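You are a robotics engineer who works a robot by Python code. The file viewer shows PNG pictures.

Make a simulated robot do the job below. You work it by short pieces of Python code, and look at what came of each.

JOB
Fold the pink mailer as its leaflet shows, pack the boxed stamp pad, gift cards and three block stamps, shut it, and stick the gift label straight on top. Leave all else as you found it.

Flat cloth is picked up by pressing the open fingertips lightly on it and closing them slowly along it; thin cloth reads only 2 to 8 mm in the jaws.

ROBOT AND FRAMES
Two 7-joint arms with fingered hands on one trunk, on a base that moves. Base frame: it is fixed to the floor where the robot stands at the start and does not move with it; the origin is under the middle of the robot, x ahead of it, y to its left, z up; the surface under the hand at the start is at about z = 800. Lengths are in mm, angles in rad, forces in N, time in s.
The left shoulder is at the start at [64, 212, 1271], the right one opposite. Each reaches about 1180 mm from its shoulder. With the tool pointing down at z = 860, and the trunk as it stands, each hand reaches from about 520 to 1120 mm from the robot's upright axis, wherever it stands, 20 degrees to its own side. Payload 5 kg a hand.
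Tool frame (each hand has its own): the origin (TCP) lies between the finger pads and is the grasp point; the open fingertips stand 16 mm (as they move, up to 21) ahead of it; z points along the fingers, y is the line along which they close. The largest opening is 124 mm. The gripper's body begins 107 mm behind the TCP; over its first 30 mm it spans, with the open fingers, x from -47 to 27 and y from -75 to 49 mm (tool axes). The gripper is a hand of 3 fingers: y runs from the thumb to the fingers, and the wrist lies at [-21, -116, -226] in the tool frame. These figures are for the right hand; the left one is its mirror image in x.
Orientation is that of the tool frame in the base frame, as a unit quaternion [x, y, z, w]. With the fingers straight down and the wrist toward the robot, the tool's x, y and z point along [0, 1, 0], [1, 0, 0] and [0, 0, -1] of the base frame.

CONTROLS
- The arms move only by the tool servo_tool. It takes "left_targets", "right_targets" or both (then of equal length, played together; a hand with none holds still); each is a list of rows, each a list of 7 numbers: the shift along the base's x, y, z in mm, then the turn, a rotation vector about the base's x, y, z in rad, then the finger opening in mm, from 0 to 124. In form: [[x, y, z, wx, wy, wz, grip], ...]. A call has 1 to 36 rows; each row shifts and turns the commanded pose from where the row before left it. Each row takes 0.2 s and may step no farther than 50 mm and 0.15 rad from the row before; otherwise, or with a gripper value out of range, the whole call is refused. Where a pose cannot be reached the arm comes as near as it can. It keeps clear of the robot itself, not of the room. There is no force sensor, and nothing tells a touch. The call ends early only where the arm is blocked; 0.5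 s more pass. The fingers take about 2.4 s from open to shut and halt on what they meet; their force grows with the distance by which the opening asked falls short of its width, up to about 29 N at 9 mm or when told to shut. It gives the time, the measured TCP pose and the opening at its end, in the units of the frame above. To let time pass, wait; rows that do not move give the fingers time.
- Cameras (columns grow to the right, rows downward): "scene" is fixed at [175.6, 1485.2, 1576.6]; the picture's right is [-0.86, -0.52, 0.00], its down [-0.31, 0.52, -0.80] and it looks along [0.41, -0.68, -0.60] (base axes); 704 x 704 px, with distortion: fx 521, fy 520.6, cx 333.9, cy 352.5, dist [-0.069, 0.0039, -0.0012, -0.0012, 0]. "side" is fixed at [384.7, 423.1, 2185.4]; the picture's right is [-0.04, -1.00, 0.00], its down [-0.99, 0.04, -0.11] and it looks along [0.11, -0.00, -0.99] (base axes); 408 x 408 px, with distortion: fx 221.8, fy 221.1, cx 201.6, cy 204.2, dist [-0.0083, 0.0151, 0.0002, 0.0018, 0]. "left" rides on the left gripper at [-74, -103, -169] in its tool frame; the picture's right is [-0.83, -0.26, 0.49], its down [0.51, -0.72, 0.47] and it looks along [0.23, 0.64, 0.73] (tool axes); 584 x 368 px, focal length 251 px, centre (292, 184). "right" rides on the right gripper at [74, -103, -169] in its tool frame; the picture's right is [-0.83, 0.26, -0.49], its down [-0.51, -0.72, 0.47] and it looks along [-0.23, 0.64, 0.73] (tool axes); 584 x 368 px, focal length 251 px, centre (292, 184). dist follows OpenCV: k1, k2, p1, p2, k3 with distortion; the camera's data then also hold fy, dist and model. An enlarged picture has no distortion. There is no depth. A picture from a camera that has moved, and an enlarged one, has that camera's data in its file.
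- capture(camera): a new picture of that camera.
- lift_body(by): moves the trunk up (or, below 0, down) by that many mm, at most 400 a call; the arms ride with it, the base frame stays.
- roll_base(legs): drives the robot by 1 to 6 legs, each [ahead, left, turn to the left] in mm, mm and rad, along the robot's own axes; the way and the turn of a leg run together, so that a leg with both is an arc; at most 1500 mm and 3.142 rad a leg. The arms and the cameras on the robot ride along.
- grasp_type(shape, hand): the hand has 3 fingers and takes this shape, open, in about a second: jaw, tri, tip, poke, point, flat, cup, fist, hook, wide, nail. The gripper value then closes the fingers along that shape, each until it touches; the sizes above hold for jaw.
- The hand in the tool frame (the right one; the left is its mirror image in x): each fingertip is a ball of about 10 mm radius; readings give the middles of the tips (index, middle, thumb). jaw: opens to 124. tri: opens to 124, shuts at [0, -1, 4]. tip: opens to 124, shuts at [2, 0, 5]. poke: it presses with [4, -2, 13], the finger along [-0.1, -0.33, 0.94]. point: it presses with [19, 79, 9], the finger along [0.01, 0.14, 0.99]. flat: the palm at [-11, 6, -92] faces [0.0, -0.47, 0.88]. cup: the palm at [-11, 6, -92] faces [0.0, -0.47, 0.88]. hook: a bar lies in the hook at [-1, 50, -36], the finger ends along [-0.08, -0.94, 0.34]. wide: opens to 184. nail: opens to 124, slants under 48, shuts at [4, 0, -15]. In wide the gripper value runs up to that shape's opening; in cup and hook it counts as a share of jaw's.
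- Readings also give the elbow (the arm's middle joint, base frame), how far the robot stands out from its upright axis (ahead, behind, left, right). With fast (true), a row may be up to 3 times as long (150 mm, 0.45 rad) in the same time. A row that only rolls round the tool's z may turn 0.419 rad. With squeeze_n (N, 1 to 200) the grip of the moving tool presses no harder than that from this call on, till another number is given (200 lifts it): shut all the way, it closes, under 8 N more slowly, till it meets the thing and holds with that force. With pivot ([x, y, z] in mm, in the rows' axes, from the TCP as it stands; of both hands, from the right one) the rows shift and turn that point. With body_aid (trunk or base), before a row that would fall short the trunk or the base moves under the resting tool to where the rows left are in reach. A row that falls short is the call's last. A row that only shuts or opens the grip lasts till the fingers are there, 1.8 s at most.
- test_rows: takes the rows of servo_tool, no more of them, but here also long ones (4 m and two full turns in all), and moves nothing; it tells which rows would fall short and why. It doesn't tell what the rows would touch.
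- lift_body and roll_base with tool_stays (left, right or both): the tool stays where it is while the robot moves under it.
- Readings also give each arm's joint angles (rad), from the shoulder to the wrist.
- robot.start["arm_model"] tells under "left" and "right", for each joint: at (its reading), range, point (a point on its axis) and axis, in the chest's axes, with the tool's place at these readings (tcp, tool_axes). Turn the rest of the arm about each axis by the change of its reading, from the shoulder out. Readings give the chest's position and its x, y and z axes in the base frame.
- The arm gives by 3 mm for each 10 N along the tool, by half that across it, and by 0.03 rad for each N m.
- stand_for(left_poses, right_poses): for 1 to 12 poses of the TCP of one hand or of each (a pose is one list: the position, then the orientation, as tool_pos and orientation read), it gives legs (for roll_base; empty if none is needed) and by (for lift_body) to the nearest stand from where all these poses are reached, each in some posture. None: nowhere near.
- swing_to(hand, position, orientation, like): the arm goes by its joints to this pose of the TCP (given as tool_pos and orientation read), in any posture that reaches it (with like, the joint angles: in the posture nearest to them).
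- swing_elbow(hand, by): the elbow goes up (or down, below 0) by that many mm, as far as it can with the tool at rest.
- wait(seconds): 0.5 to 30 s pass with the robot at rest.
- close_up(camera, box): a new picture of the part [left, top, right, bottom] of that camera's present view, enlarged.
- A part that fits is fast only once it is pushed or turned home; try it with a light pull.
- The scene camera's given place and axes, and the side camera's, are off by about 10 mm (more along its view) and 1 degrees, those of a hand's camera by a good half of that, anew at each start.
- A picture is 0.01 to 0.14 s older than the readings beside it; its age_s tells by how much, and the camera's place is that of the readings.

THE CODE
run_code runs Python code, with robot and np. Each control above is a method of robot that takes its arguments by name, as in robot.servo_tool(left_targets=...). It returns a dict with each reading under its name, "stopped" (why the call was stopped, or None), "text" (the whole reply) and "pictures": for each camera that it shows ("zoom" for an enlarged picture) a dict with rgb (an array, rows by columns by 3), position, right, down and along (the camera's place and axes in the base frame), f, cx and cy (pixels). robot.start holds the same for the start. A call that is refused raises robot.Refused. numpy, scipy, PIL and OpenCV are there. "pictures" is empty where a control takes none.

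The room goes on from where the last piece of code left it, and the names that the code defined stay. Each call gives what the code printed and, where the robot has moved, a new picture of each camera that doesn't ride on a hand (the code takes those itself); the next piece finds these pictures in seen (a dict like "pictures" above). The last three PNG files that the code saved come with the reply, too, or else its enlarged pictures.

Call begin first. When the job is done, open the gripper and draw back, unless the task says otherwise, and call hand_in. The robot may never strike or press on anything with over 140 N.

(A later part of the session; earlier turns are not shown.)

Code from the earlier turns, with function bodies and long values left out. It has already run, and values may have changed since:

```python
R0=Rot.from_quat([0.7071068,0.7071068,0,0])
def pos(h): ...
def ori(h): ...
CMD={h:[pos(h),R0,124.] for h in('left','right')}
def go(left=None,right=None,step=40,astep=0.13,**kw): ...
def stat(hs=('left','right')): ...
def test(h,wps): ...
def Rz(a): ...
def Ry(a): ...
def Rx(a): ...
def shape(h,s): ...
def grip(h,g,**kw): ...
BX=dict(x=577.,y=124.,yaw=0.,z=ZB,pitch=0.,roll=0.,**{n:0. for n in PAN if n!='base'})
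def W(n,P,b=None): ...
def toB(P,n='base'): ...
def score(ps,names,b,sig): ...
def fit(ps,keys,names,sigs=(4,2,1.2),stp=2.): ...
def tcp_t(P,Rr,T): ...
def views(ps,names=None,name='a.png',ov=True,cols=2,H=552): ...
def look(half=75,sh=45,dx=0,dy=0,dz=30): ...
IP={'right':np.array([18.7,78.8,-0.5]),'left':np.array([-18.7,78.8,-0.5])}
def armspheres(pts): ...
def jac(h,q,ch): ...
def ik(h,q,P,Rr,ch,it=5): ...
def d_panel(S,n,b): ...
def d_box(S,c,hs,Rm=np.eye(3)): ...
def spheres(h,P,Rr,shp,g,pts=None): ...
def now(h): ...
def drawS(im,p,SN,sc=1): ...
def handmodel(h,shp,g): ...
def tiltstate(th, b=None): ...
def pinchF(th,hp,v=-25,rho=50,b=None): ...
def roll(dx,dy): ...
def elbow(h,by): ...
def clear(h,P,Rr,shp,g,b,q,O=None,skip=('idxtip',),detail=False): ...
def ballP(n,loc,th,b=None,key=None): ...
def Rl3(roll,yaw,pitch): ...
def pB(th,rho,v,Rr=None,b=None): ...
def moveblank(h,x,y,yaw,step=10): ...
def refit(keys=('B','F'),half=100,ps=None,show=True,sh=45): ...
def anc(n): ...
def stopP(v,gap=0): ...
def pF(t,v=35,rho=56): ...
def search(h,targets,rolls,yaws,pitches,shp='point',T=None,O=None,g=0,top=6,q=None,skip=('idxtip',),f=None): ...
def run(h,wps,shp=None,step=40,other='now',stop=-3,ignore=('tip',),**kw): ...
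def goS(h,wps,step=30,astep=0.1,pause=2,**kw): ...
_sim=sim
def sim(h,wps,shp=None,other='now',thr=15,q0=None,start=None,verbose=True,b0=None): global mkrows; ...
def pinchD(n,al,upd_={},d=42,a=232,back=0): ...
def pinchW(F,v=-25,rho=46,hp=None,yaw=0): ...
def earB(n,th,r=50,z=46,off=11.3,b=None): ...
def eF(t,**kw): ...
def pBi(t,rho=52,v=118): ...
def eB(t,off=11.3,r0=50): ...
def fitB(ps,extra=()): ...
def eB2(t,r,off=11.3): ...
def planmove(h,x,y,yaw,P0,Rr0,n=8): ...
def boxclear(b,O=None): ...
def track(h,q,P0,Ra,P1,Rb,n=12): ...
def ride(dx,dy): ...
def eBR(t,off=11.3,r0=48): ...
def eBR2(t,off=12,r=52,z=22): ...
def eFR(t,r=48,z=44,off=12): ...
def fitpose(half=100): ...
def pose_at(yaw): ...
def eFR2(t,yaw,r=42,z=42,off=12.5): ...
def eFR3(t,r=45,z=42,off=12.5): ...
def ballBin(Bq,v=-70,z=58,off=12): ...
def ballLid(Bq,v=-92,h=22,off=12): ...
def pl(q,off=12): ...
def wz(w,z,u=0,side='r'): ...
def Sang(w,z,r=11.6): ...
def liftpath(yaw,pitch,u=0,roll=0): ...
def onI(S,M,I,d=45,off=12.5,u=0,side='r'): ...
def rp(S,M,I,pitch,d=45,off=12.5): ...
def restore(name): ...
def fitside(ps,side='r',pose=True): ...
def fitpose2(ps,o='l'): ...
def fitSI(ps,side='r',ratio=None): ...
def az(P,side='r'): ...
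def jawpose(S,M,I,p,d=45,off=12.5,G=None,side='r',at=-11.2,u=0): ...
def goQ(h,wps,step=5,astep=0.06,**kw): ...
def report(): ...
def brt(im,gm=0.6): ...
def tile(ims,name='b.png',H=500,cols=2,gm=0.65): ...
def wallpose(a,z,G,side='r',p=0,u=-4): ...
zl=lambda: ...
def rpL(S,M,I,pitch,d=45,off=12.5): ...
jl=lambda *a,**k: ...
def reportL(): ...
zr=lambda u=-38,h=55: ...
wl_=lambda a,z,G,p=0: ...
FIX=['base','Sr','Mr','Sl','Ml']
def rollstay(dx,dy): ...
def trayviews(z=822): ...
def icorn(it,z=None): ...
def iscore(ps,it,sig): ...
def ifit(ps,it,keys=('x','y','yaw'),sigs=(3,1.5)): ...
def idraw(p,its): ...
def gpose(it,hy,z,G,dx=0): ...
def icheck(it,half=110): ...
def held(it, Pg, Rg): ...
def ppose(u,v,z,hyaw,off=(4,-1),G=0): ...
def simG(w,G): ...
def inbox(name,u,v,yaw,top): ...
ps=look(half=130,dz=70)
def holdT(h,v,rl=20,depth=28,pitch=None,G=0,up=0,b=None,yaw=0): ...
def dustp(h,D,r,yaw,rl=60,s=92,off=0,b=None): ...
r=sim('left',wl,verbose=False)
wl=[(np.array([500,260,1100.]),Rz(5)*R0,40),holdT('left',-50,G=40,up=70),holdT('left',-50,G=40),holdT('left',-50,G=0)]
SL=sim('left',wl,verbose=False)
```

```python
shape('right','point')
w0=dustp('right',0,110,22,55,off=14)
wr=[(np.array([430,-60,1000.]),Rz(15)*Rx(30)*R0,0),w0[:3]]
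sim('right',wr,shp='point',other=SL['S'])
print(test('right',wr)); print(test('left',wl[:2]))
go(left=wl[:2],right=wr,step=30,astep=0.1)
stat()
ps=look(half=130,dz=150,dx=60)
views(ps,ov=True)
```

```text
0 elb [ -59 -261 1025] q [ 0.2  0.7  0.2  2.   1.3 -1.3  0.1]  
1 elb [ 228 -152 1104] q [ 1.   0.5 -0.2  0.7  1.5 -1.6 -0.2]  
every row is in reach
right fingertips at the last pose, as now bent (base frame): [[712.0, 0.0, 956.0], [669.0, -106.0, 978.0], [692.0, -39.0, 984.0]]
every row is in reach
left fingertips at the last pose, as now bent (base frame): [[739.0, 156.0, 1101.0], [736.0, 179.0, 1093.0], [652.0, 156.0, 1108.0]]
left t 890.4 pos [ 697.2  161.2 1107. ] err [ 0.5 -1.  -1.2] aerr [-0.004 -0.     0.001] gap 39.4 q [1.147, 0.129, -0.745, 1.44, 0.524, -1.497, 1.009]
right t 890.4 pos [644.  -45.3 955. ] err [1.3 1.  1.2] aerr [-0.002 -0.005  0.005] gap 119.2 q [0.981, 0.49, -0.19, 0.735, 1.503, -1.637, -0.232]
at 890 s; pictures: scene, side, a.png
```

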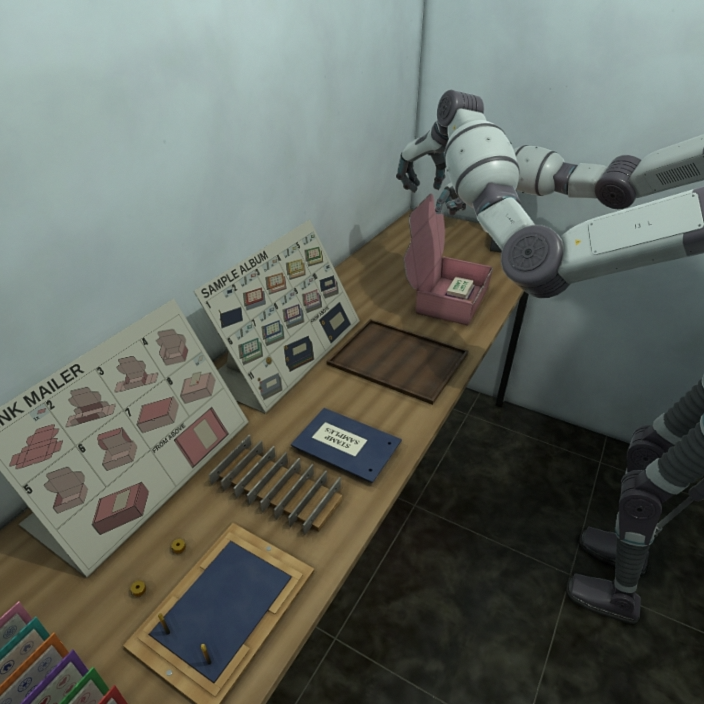

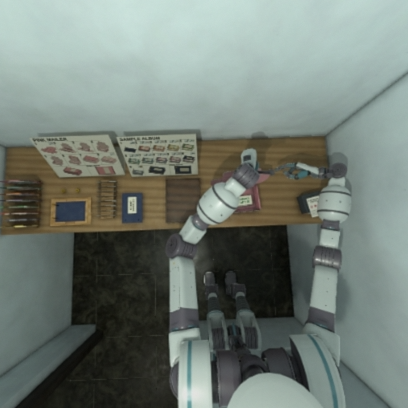

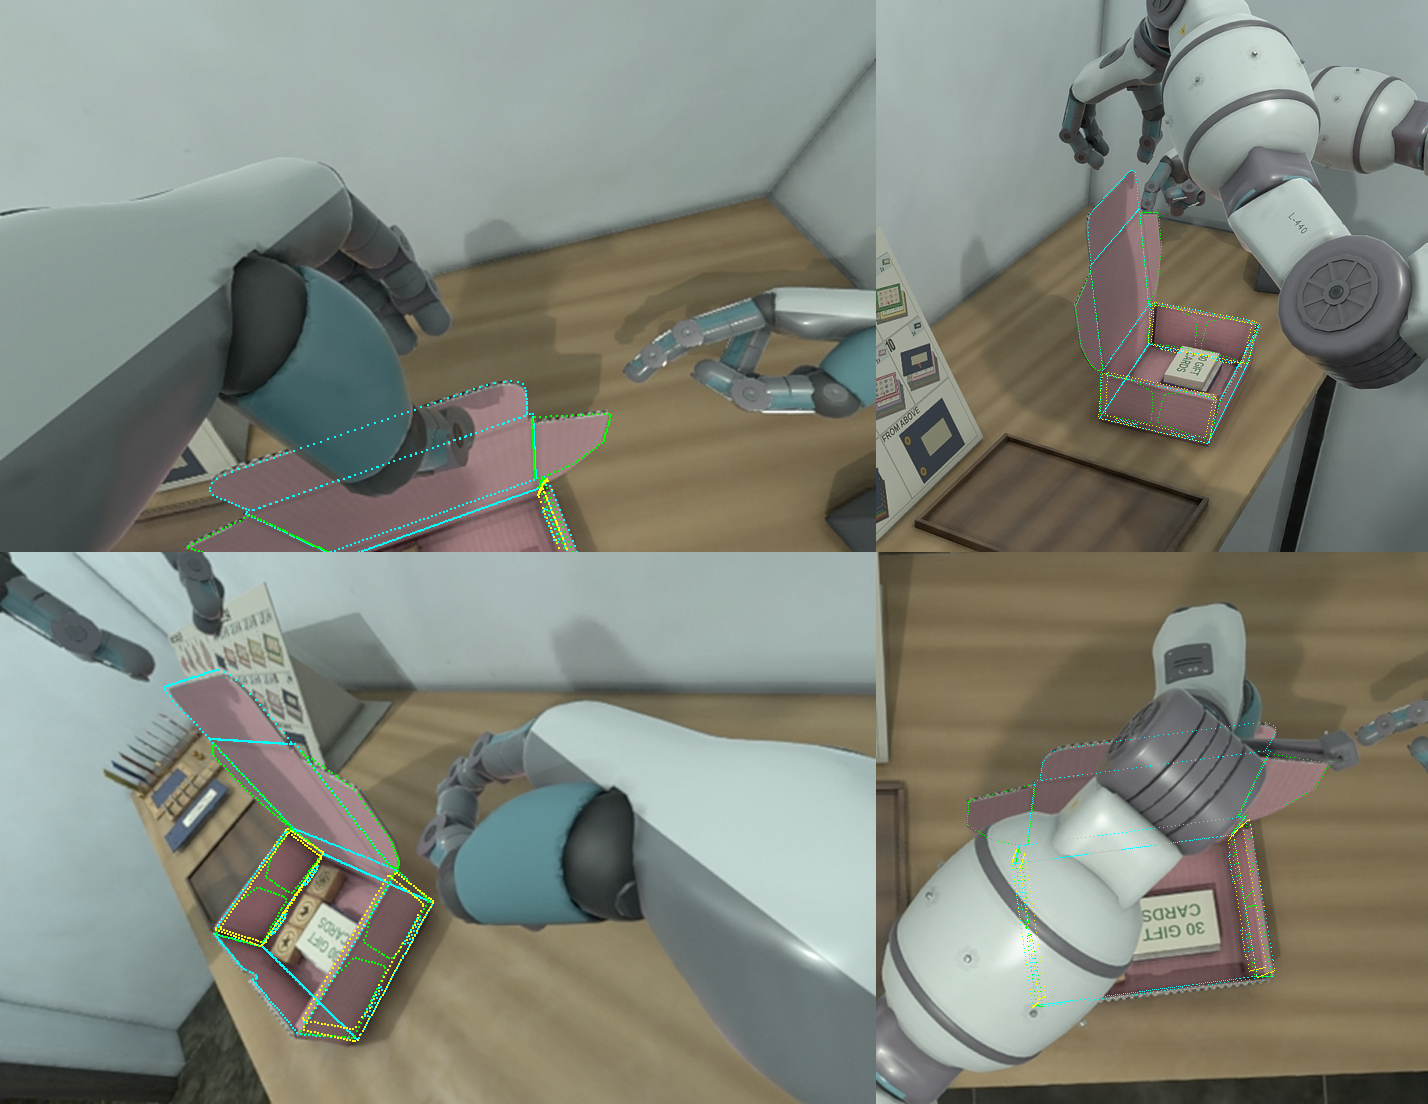

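```python
fit(ps,['lid','T','Dl','Dr'],['lid','T','Dl','Dr'],sigs=(3,2,1.2))
goS('left',[holdT('left',-50,G=40,up=40),holdT('left',-50,G=40)],step=15)
grip('left',0,squeeze_n=12)
goS('right',[dustp('right',0,47,22,55,off=10)[:3]],step=15)
stat()
ps=look(half=130,dz=150,dx=60)
views(ps,ov=True)
```

```text
{'lid': np.float64(-7.2), 'T': np.float64(-0.3), 'Dl': np.float64(-3.1), 'Dr': np.float64(7.1)} score 2.133
left t 897.3 pos [ 685.4  161.5 1038.8] err [ 0.1  0.4 -0.3] aerr [-0.003 -0.004 -0.   ] gap 0.1 q [1.066, 0.147, -0.777, 1.44, 0.499, -1.426, 1.019]
right t 897.3 pos [632.3  16.8 953.7] err [-0.   0.8 -0.7] aerr [ 0.    -0.002  0.002] gap 119.2 q [0.876, 0.457, -0.176, 0.949, 1.496, -1.583, -0.105]
at 897 s; pictures: scene, side, a.png
```

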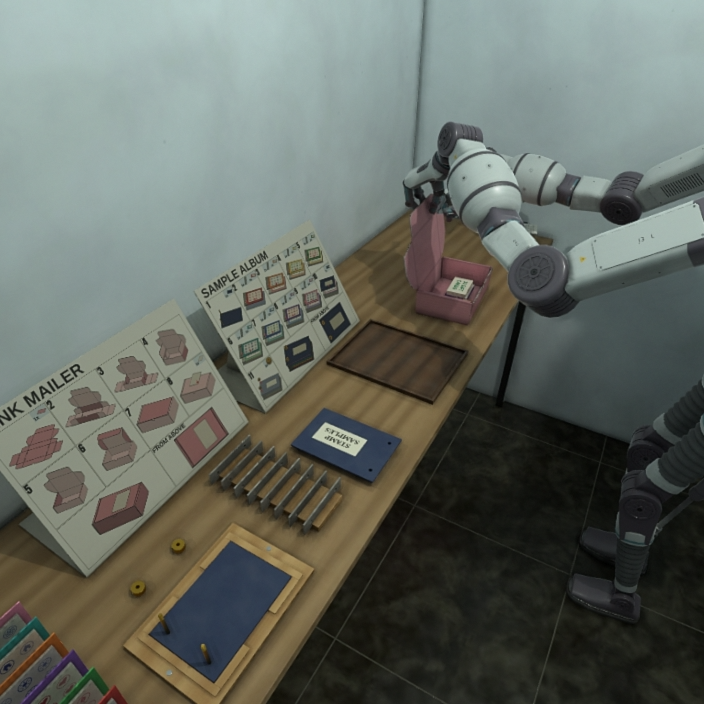

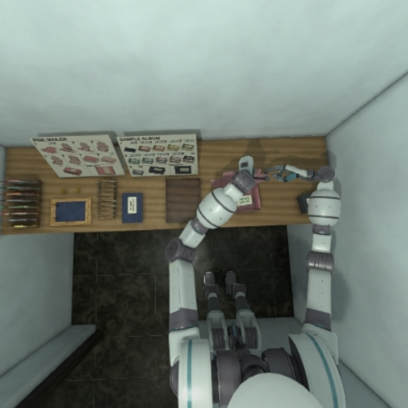

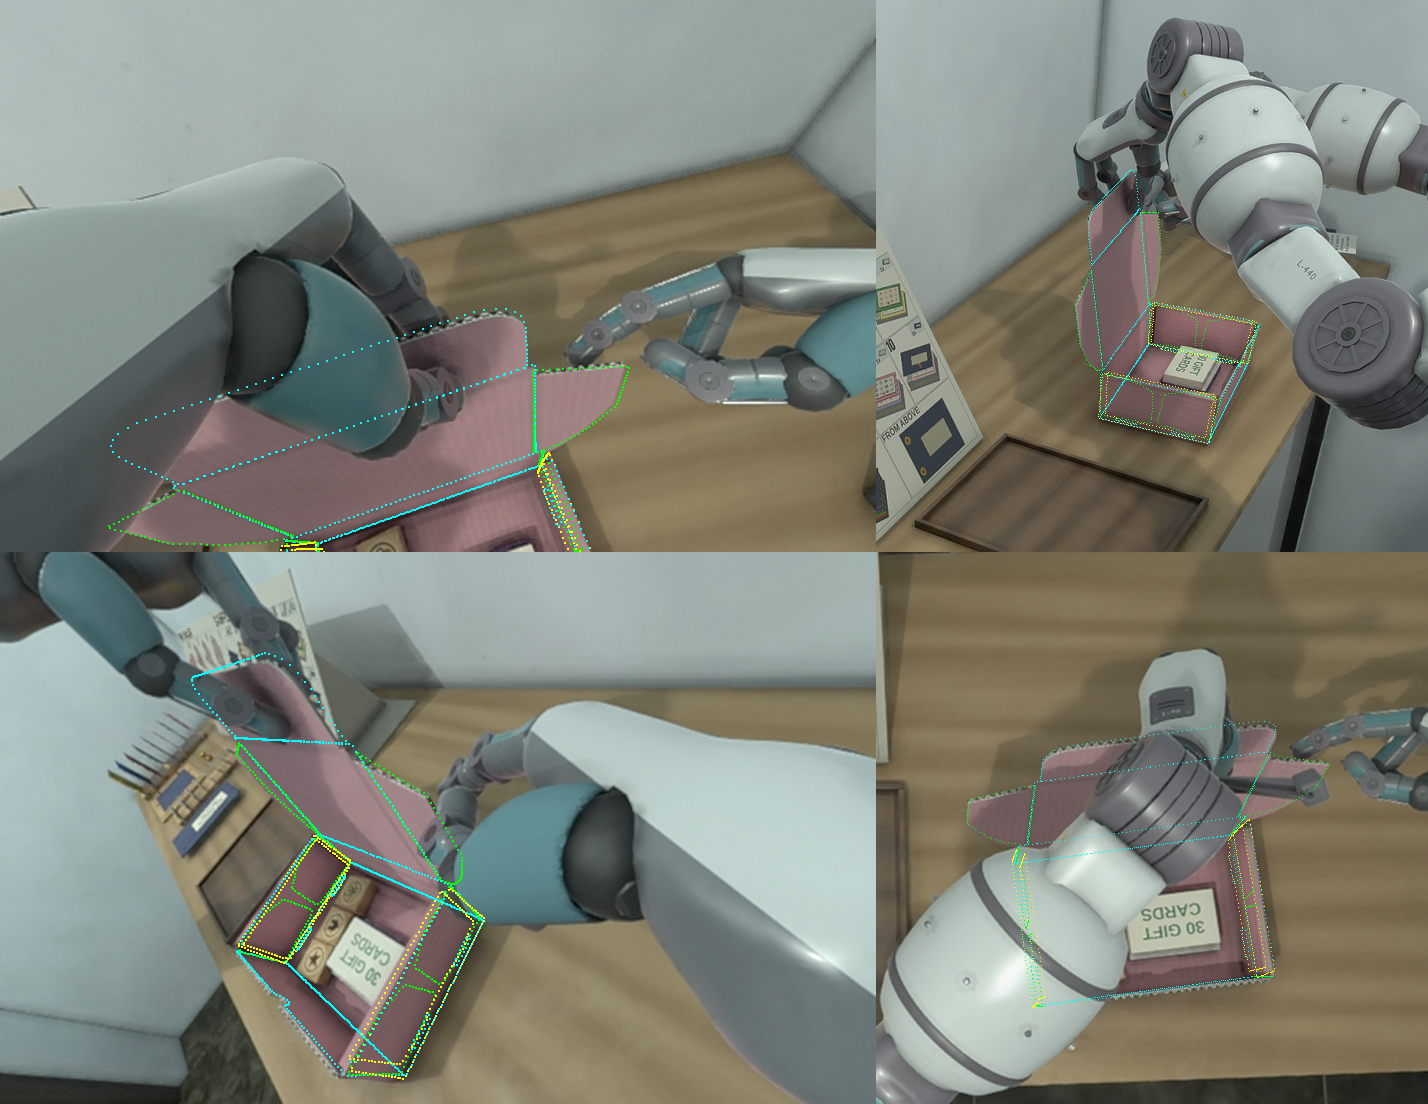

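```python
def dsw(h,Ds,y0=22,y1=-25,r0=47,k=0.05,rl=55,s=92,off=0): return [dustp(h,D,r0-D*k,y0+(y1-y0)*D/130,rl,s,off)[:3] for D in Ds]
go(right=dsw('right',range(7,64,7)),step=8,astep=0.06)
stat()
ps=look(half=130,dz=150,dx=60)
BX['Dr']=60
fit(ps,['Dr','lid','T'],['lid','T','Dl','Dr'],sigs=(3,2,1.2))
views(ps,ov=True)
```

```text
left t 901.3 pos [ 684.8  160.7 1038.7] err [-0.5 -0.4 -0.4] aerr [-0.002 -0.003 -0.004] gap 0.1 q [1.066, 0.147, -0.777, 1.442, 0.503, -1.426, 1.014]
right t 901.3 pos [565.7  55.3 968.5] err [ 1.3 -1.2  1.6] aerr [-0.006  0.003 -0.003] gap 0.1 q [0.482, 0.515, -0.063, 1.627, 1.279, -1.274, 0.456]
{'Dr': np.float64(59.1), 'lid': np.float64(-1.8), 'T': np.float64(-16.0)} score 1.117
at 901 s; pictures: scene, side, a.png
```

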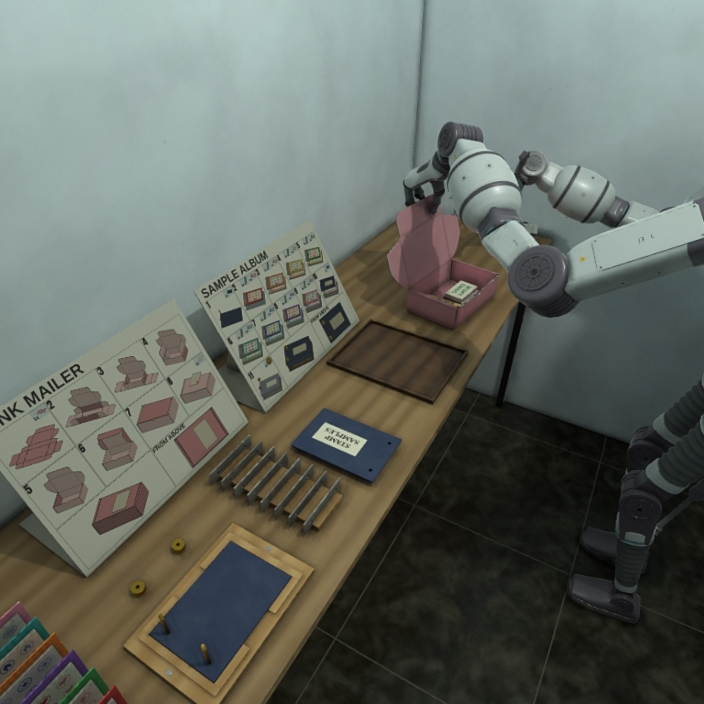

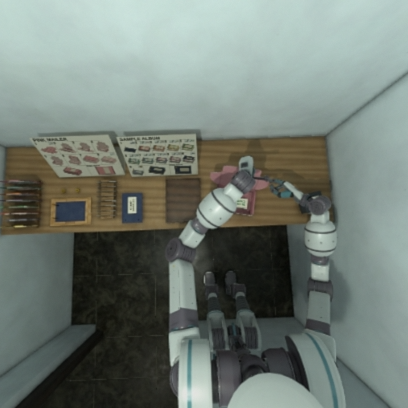

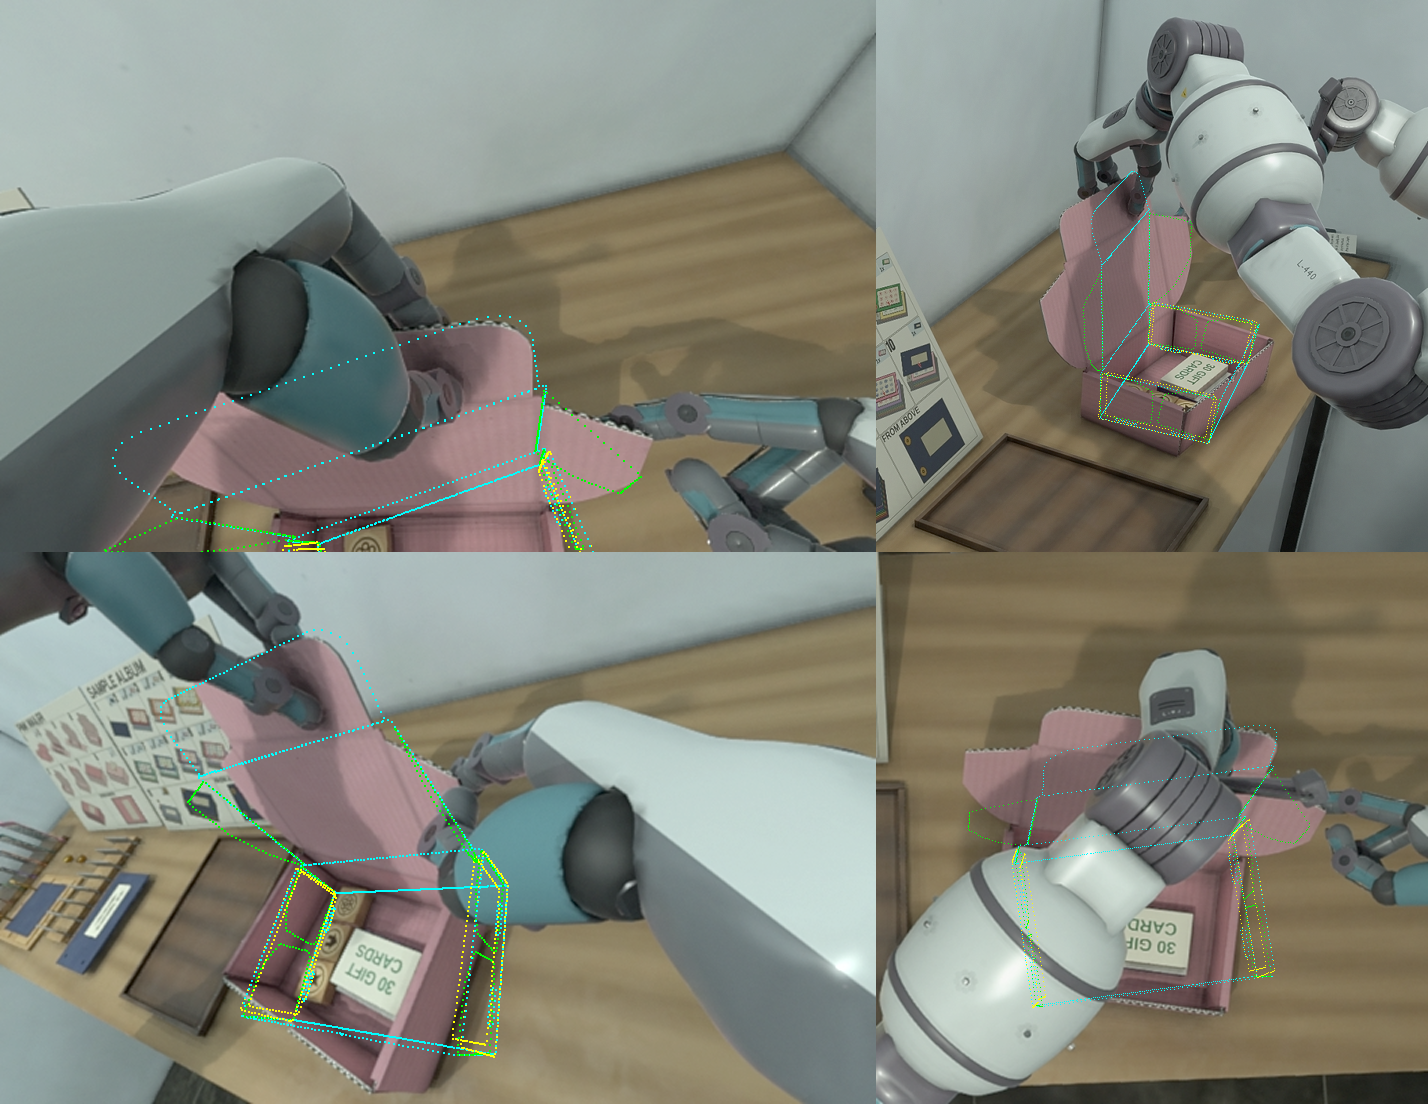

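```python
BXs=dict(BX); BXs.update(lid=-7.2,T=-0.3,Dr=7.1)
best=[]
for yw in(-4,-8,-12):
  for ro in (0,-5,5):
    BX.update(BXs); BX.update(yaw=yw,roll=ro,Dr=25)
    # keep the pinch point
    d=pos('left')-W('T',[314,-50,-0.8]); BX['x']+=d[0]; BX['y']+=d[1]; BX['z']+=d[2]
    fit(ps,['x','y','z','yaw','roll','pitch','lid','Dr'],FIX+['lid','T','Dl','Dr','F'],sigs=(6,3,1.5))
    best.append((score(ps,FIX+['lid','T','Dl','Dr','F'],BX,1.5),dict(BX)))
BX.update(max(best,key=lambda t:t[0])[1])
views(ps,ov=True)
```

```text
{'x': np.float64(563.1), 'y': np.float64(226.8), 'z': np.float64(803.9), 'yaw': np.float64(-9.7), 'roll': np.float64(-1.5), 'pitch': np.float64(0.2), 'lid': np.float64(-12.6), 'Dr': np.float64(15.3)} score 2.317
{'x': np.float64(563.2), 'y': np.float64(227.2), 'z': np.float64(803.9), 'yaw': np.float64(-9.6), 'roll': np.float64(-1.3), 'pitch': np.float64(0.3), 'lid': np.float64(-12.4), 'Dr': np.float64(16.1)} score 2.316
{'x': np.float64(563.2), 'y': np.float64(226.9), 'z': np.float64(803.8), 'yaw': np.float64(-9.6), 'roll': np.float64(-1.4), 'pitch': np.float64(0.2), 'lid': np.float64(-12.5), 'Dr': np.float64(15.8)} score 2.317
{'x': np.float64(563.2), 'y': np.float64(227.0), 'z': np.float64(803.8), 'yaw': np.float64(-9.6), 'roll': np.float64(-1.4), 'pitch': np.float64(0.2), 'lid': np.float64(-12.6), 'Dr': np.float64(15.7)} score 2.317
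{'x': np.float64(563.1), 'y': np.float64(226.8), 'z': np.float64(803.9), 'yaw': np.float64(-9.7), 'roll': np.float64(-1.5), 'pitch': np.float64(0.2), 'lid': np.float64(-12.5), 'Dr': np.float64(15.5)} score 2.318
{'x': np.float64(561.0), 'y': np.float64(226.8), 'z': np.float64(805.1), 'yaw': np.float64(-9.3), 'roll': np.float64(-1.4), 'pitch': np.float64(0.9), 'lid': np.float64(-12.3), 'Dr': np.float64(15.7)} score 2.291
{'x': np.float64(563.2), 'y': np.float64(226.9), 'z': np.float64(803.9), 'yaw': np.float64(-9.6), 'roll': np.float64(-1.4), 'pitch': np.float64(0.2), 'lid': np.float64(-12.5), 'Dr': np.float64(15.8)} score 2.317
{'x': np.float64(563.9), 'y': np.float64(227.3), 'z': np.float64(802.4), 'yaw': np.float64(-9.7), 'roll': np.float64(-1.3), 'pitch': np.float64(-0.9), 'lid': np.float64(-13.9), 'Dr': np.float64(15.0)} score 2.306
{'x': np.float64(562.3), 'y': np.float64(226.3), 'z': np.float64(804.2), 'yaw': np.float64(-9.0), 'roll': np.float64(-1.3), 'pitch': np.float64(0.4), 'lid': np.float64(-12.7), 'Dr': np.float64(17.8)} score 2.282
at 901 s; pictures: a.png
```

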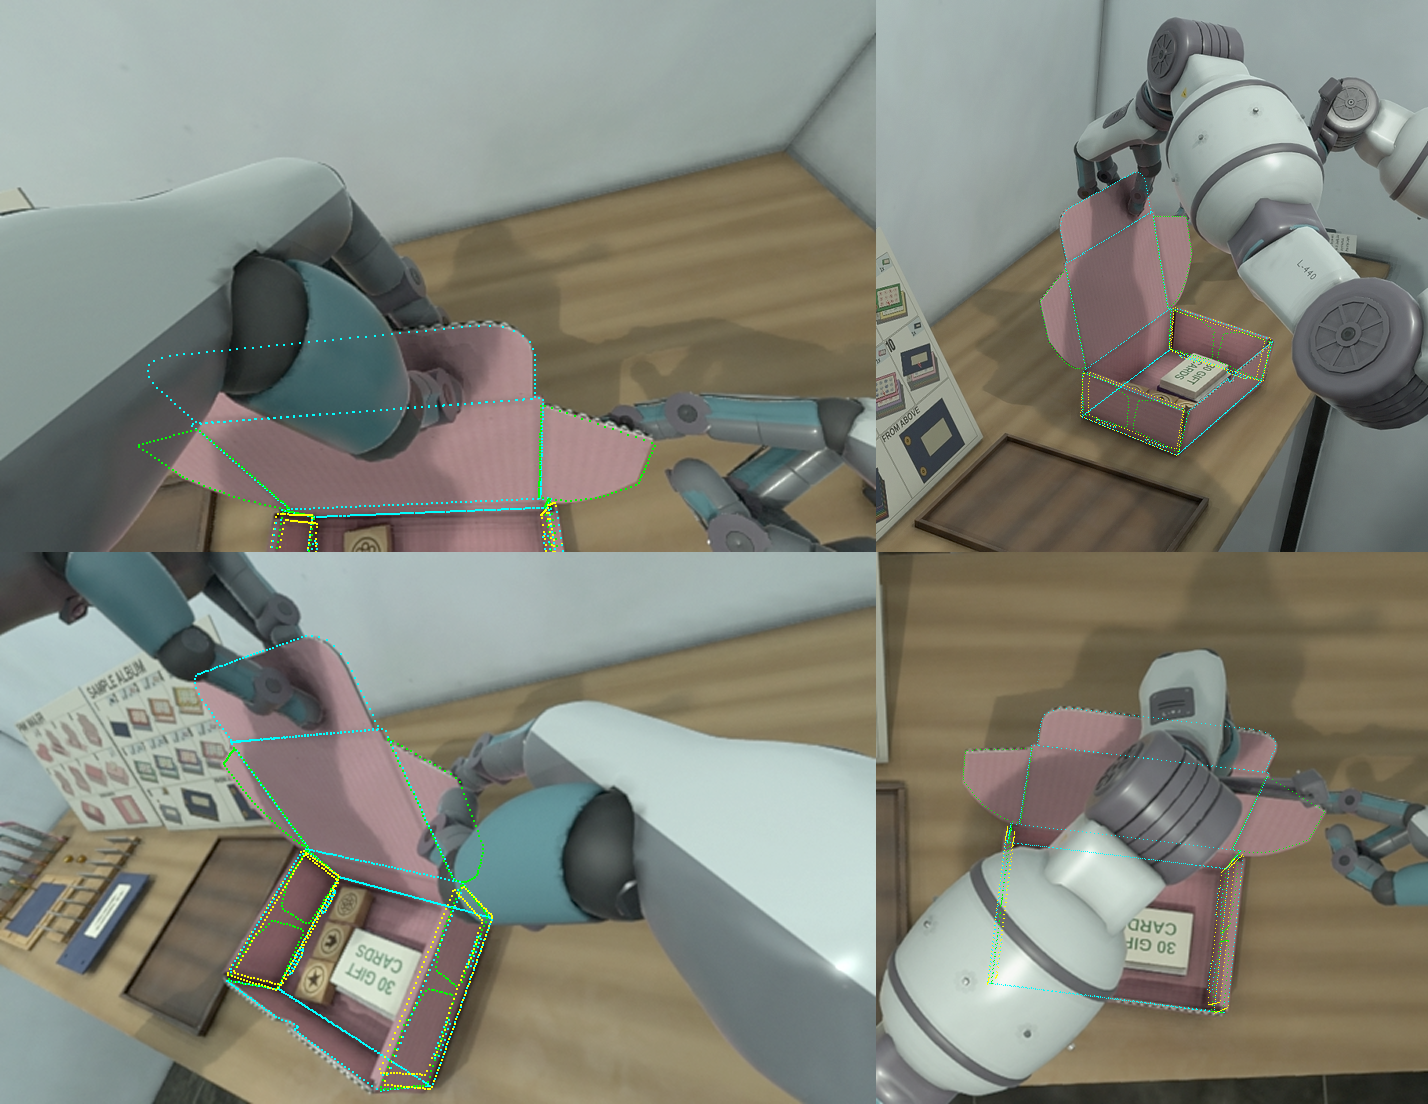

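```python
grip('left',0,squeeze_n=200)
robot.wait(seconds=1.0); 
stat()
ALL=FIX+['lid','T','Dl','Dr','F']
ps=look(half=130,dz=150,dx=60)
fit(ps,['x','y','z','yaw','roll','pitch','lid','Dr','T'],ALL,sigs=(6,3,1.5))
views(ps,ov=True)
```

```text
left t 901.9 pos [ 685.   160.2 1038. ] err [-0.3 -0.9 -1.1] aerr [-0.002 -0.001 -0.007] gap 0.1 q [1.066, 0.147, -0.775, 1.442, 0.504, -1.424, 1.012]
right t 901.9 pos [565.4  57.5 968.1] err [1.  1.  1.2] aerr [-0.005  0.    -0.003] gap 118.9 q [0.483, 0.515, -0.065, 1.625, 1.281, -1.274, 0.452]
{'x': np.float64(561.4), 'y': np.float64(227.6), 'z': np.float64(804.9), 'yaw': np.float64(-9.2), 'roll': np.float64(-1.1), 'pitch': np.float64(0.8), 'lid': np.float64(-13.0), 'Dr': np.float64(21.0), 'T': np.float64(3.1)} score 2.247
at 903 s; pictures: scene, side, a.png
```

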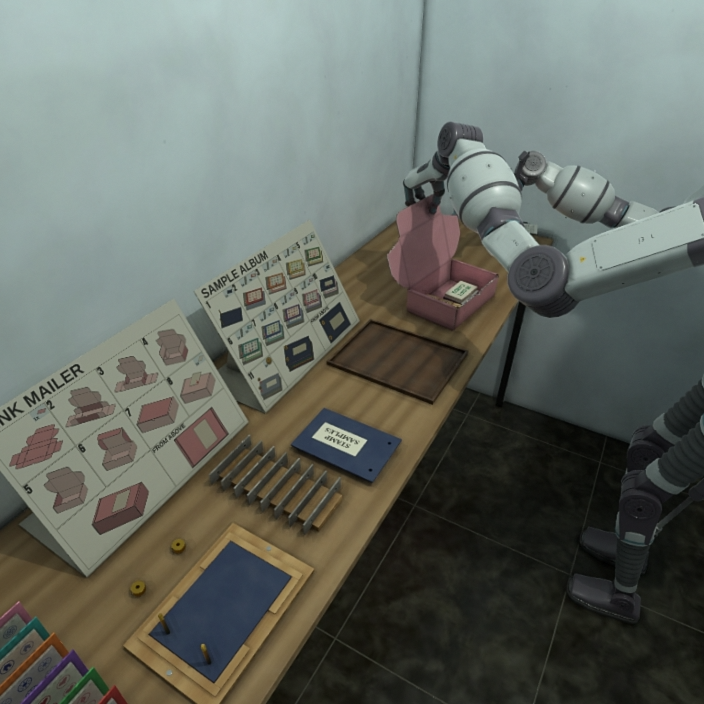

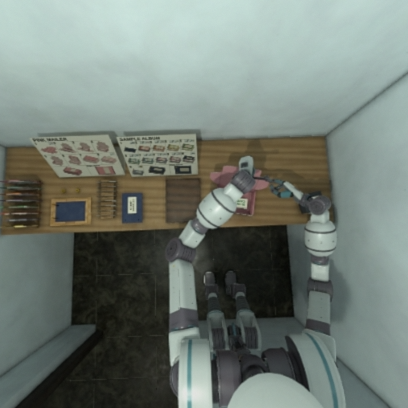

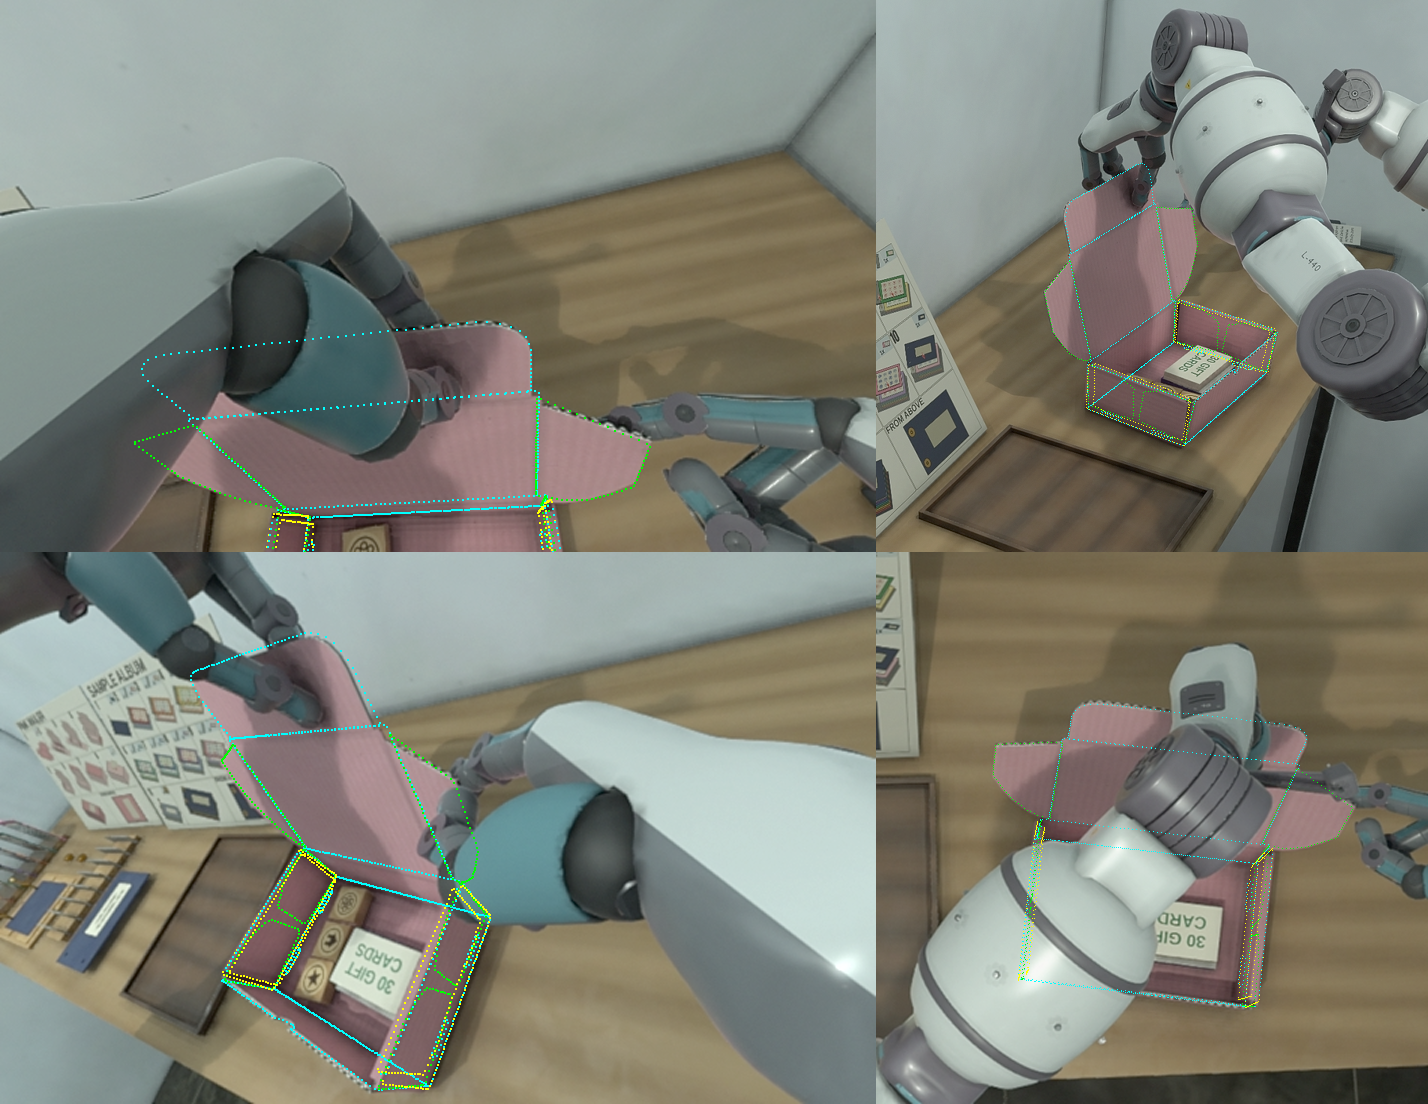

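```python
def tipL(h,n):
    P=pos(h)+ori(h).apply(IP[h]); L=toB(P,n); return dict(s=round(L[0]-141.7,1),r=round(abs(L[1])-103.5,1),z=round(L[2],1))
print(tipL('right','Dr'))
def dust2(h,D,r,s,Rr,off=0,b=None):
    b=b or BX; sg=1 if h=='right' else -1; n='Dr' if h=='right' else 'Dl'
    P=W(n,[141.7+s,-sg*(103.5+r),-1.6-10-off],{**b,n:D})
    return (tcp_t(P,Rr,IP[h]),Rr,0,{n:D})
t=tipL('right','Dr'); Rc=CMD['right'][1]
w=[dust2('right',D,t['r']-0.05*(D-21),t['s'],Rz(-(D-21)*0.3)*Rc,off=-11.6-t['z']) for D in range(28,71,7)]
sim('right',w,shp='point')
go(right=[x[:3] for x in w],step=8,astep=0.06)
ps=look(half=130,dz=150,dx=60)
BX['Dr']=55
fit(ps,['x','y','z','yaw','roll','pitch','lid','Dr','T'],ALL,sigs=(8,6,3,1.5))
print(tipL('right','Dr'))
views(ps,ov=True)
```

```text
{'s': np.float64(97.8), 'r': np.float64(36.2), 'z': np.float64(-11.6)}
0 elb [  52 -163  981] q [ 0.5  0.5 -0.1  1.7  1.3 -1.3  0.5]  idxtip/Dr:0 idx/Dr:5 thtip/Dr:10
1 elb [  42 -162  976] q [ 0.4  0.5 -0.1  1.7  1.2 -1.2  0.5]  idxtip/Dr:0 idx/Dr:7 thtip/Dr:10
2 elb [  34 -159  972] q [ 0.4  0.5 -0.   1.7  1.2 -1.2  0.6]  idxtip/Dr:0 idx/Dr:8 thtip/Dr:11
3 elb [  26 -156  967] q [ 0.4  0.5 -0.   1.8  1.1 -1.2  0.6]  idxtip/Dr:0 idx/Dr:9 thtip/Dr:12
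4 elb [  18 -152  963] q [ 0.4  0.5 -0.   1.8  1.1 -1.2  0.7]  idxtip/Dr:0 idx/Dr:10 thtip/Dr:14
5 elb [  12 -147  958] q [ 0.4  0.5 -0.   1.8  1.  -1.2  0.7]  idxtip/Dr:0 idx/Dr:11
6 elb [   6 -141  953] q [ 0.3  0.5 -0.   1.9  1.  -1.2  0.8]  idxtip/Dr:0 idx/Dr:12
{'x': np.float64(565.6), 'y': np.float64(236.3), 'z': np.float64(804.5), 'yaw': np.float64(-10.9), 'roll': np.float64(-0.2), 'pitch': np.float64(-0.7), 'lid': np.float64(-13.2), 'Dr': np.float64(59.0), 'T': np.float64(-2.4)} score 2.203
{'s': np.float64(98.5), 'r': np.float64(32.3), 'z': np.float64(-12.1)}
at 905 s; pictures: scene, side, a.png
```

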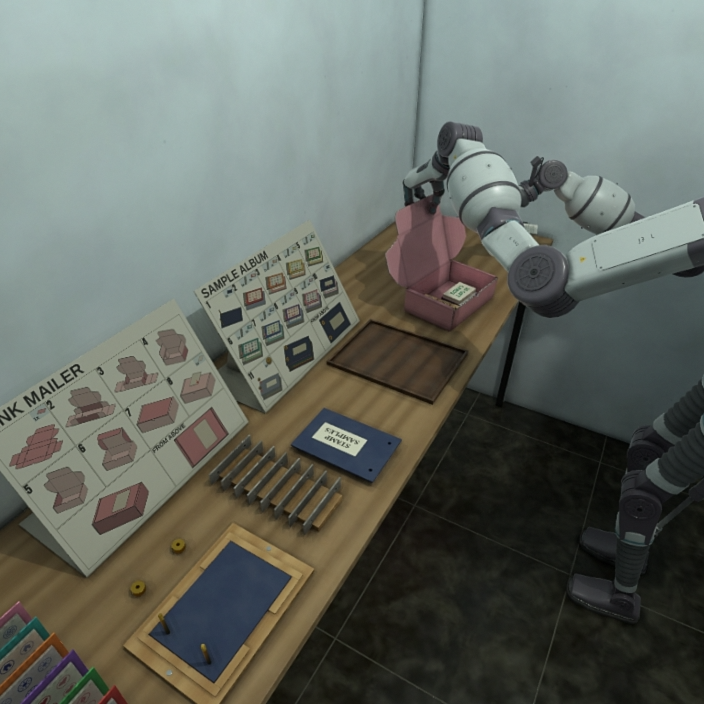

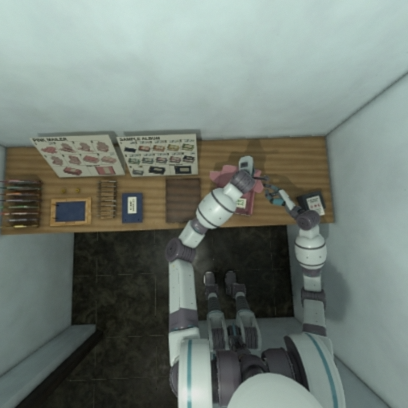

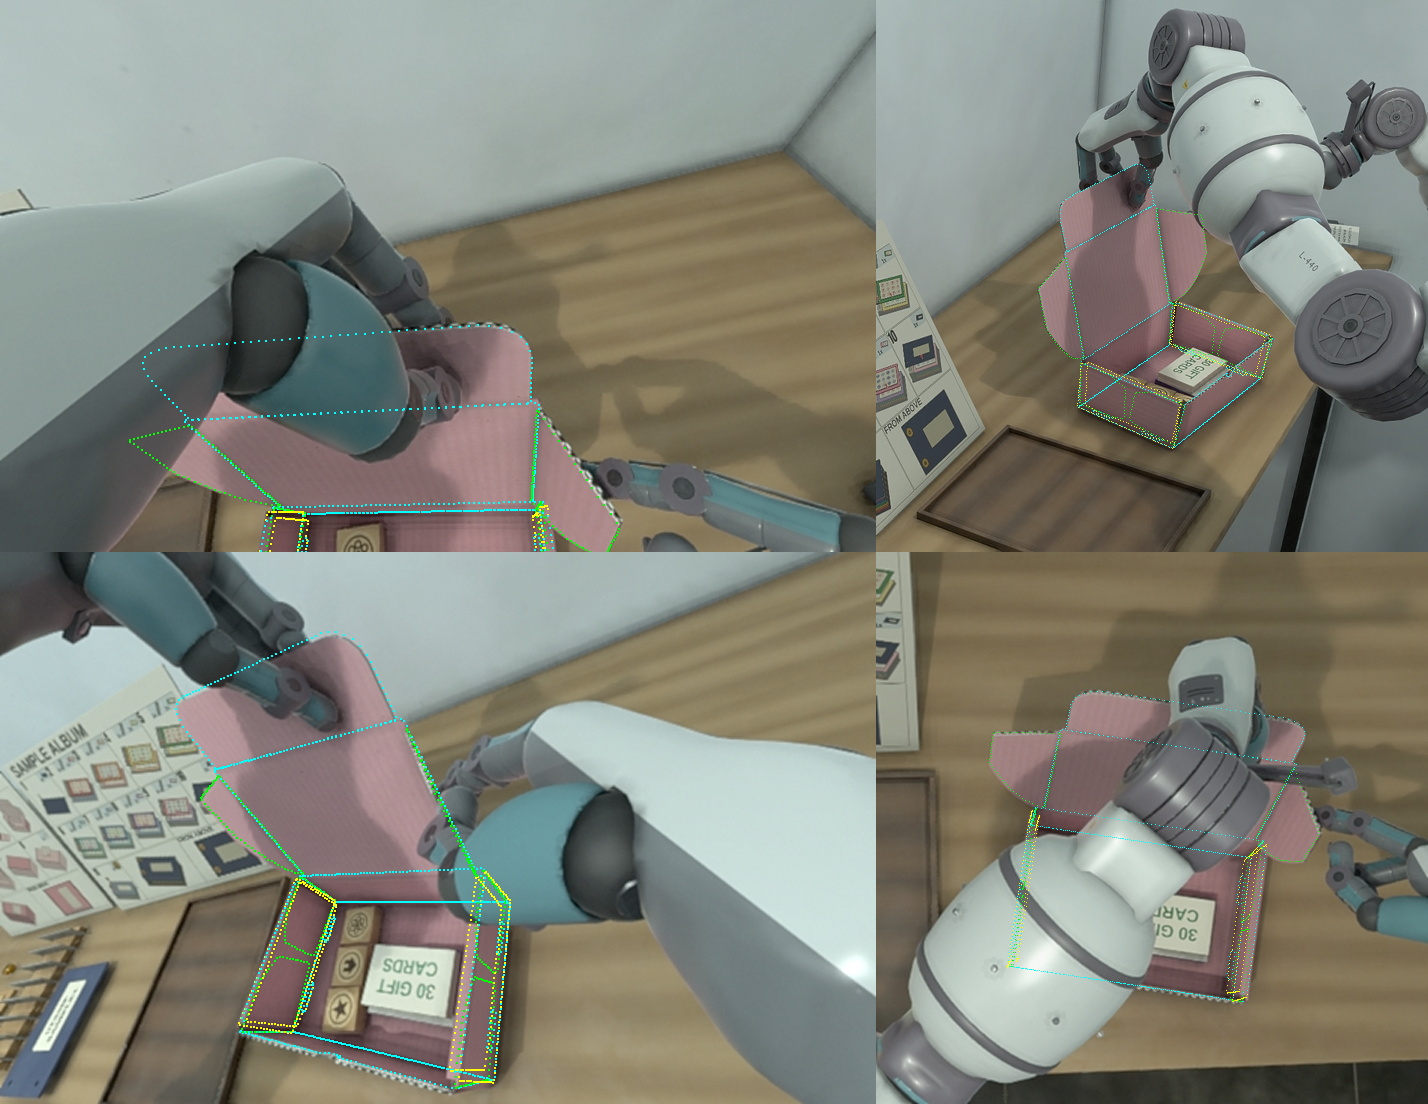

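```python
Rc=CMD['right'][1]
w=[dust2('right',45,33,98,Rz(3)*Rc),dust2('right',30,35,99,Rz(6)*Rc),dust2('right',15,38,100,Rz(10)*Rc),dust2('right',15,46,104,Rz(10)*Rc)]
sim('right',w,shp='point')
go(right=[x[:3] for x in w],step=8,astep=0.06)
ps=look(half=130,dz=150,dx=60)
BX['Dr']=30
fit(ps,['x','y','z','yaw','roll','pitch','lid','Dr','T'],ALL,sigs=(8,6,3,1.5))
print(tipL('right','Dr'))
views(ps,ov=True)
```

```text
0 elb [  16 -149  960] q [ 0.4  0.5 -0.   1.8  1.1 -1.2  0.7]  idxtip/Dr:-0 idx/Dr:8 thtip/Dr:9
1 elb [  29 -155  968] q [ 0.4  0.5 -0.   1.8  1.1 -1.2  0.6]  idxtip/Dr:0 idx/Dr:5 thtip/Dr:8
2 elb [  46 -161  978] q [ 0.4  0.5 -0.1  1.7  1.2 -1.2  0.5]  idxtip/Dr:0 idx/Dr:1 thtip/Dr:10
3 elb [  45 -166  980] q [ 0.4  0.5 -0.   1.7  1.2 -1.2  0.5]  idxtip/Dr:0 idx/Dr:2
{'x': np.float64(561.1), 'y': np.float64(219.5), 'z': np.float64(803.7), 'yaw': np.float64(-1.4), 'roll': np.float64(1.1), 'pitch': np.float64(0.6), 'lid': np.float64(-9.3), 'Dr': np.float64(41.1), 'T': np.float64(-2.7)} score 2.314
{'s': np.float64(104.9), 'r': np.float64(44.4), 'z': np.float64(-13.4)}
at 907 s; pictures: scene, side, a.png
```

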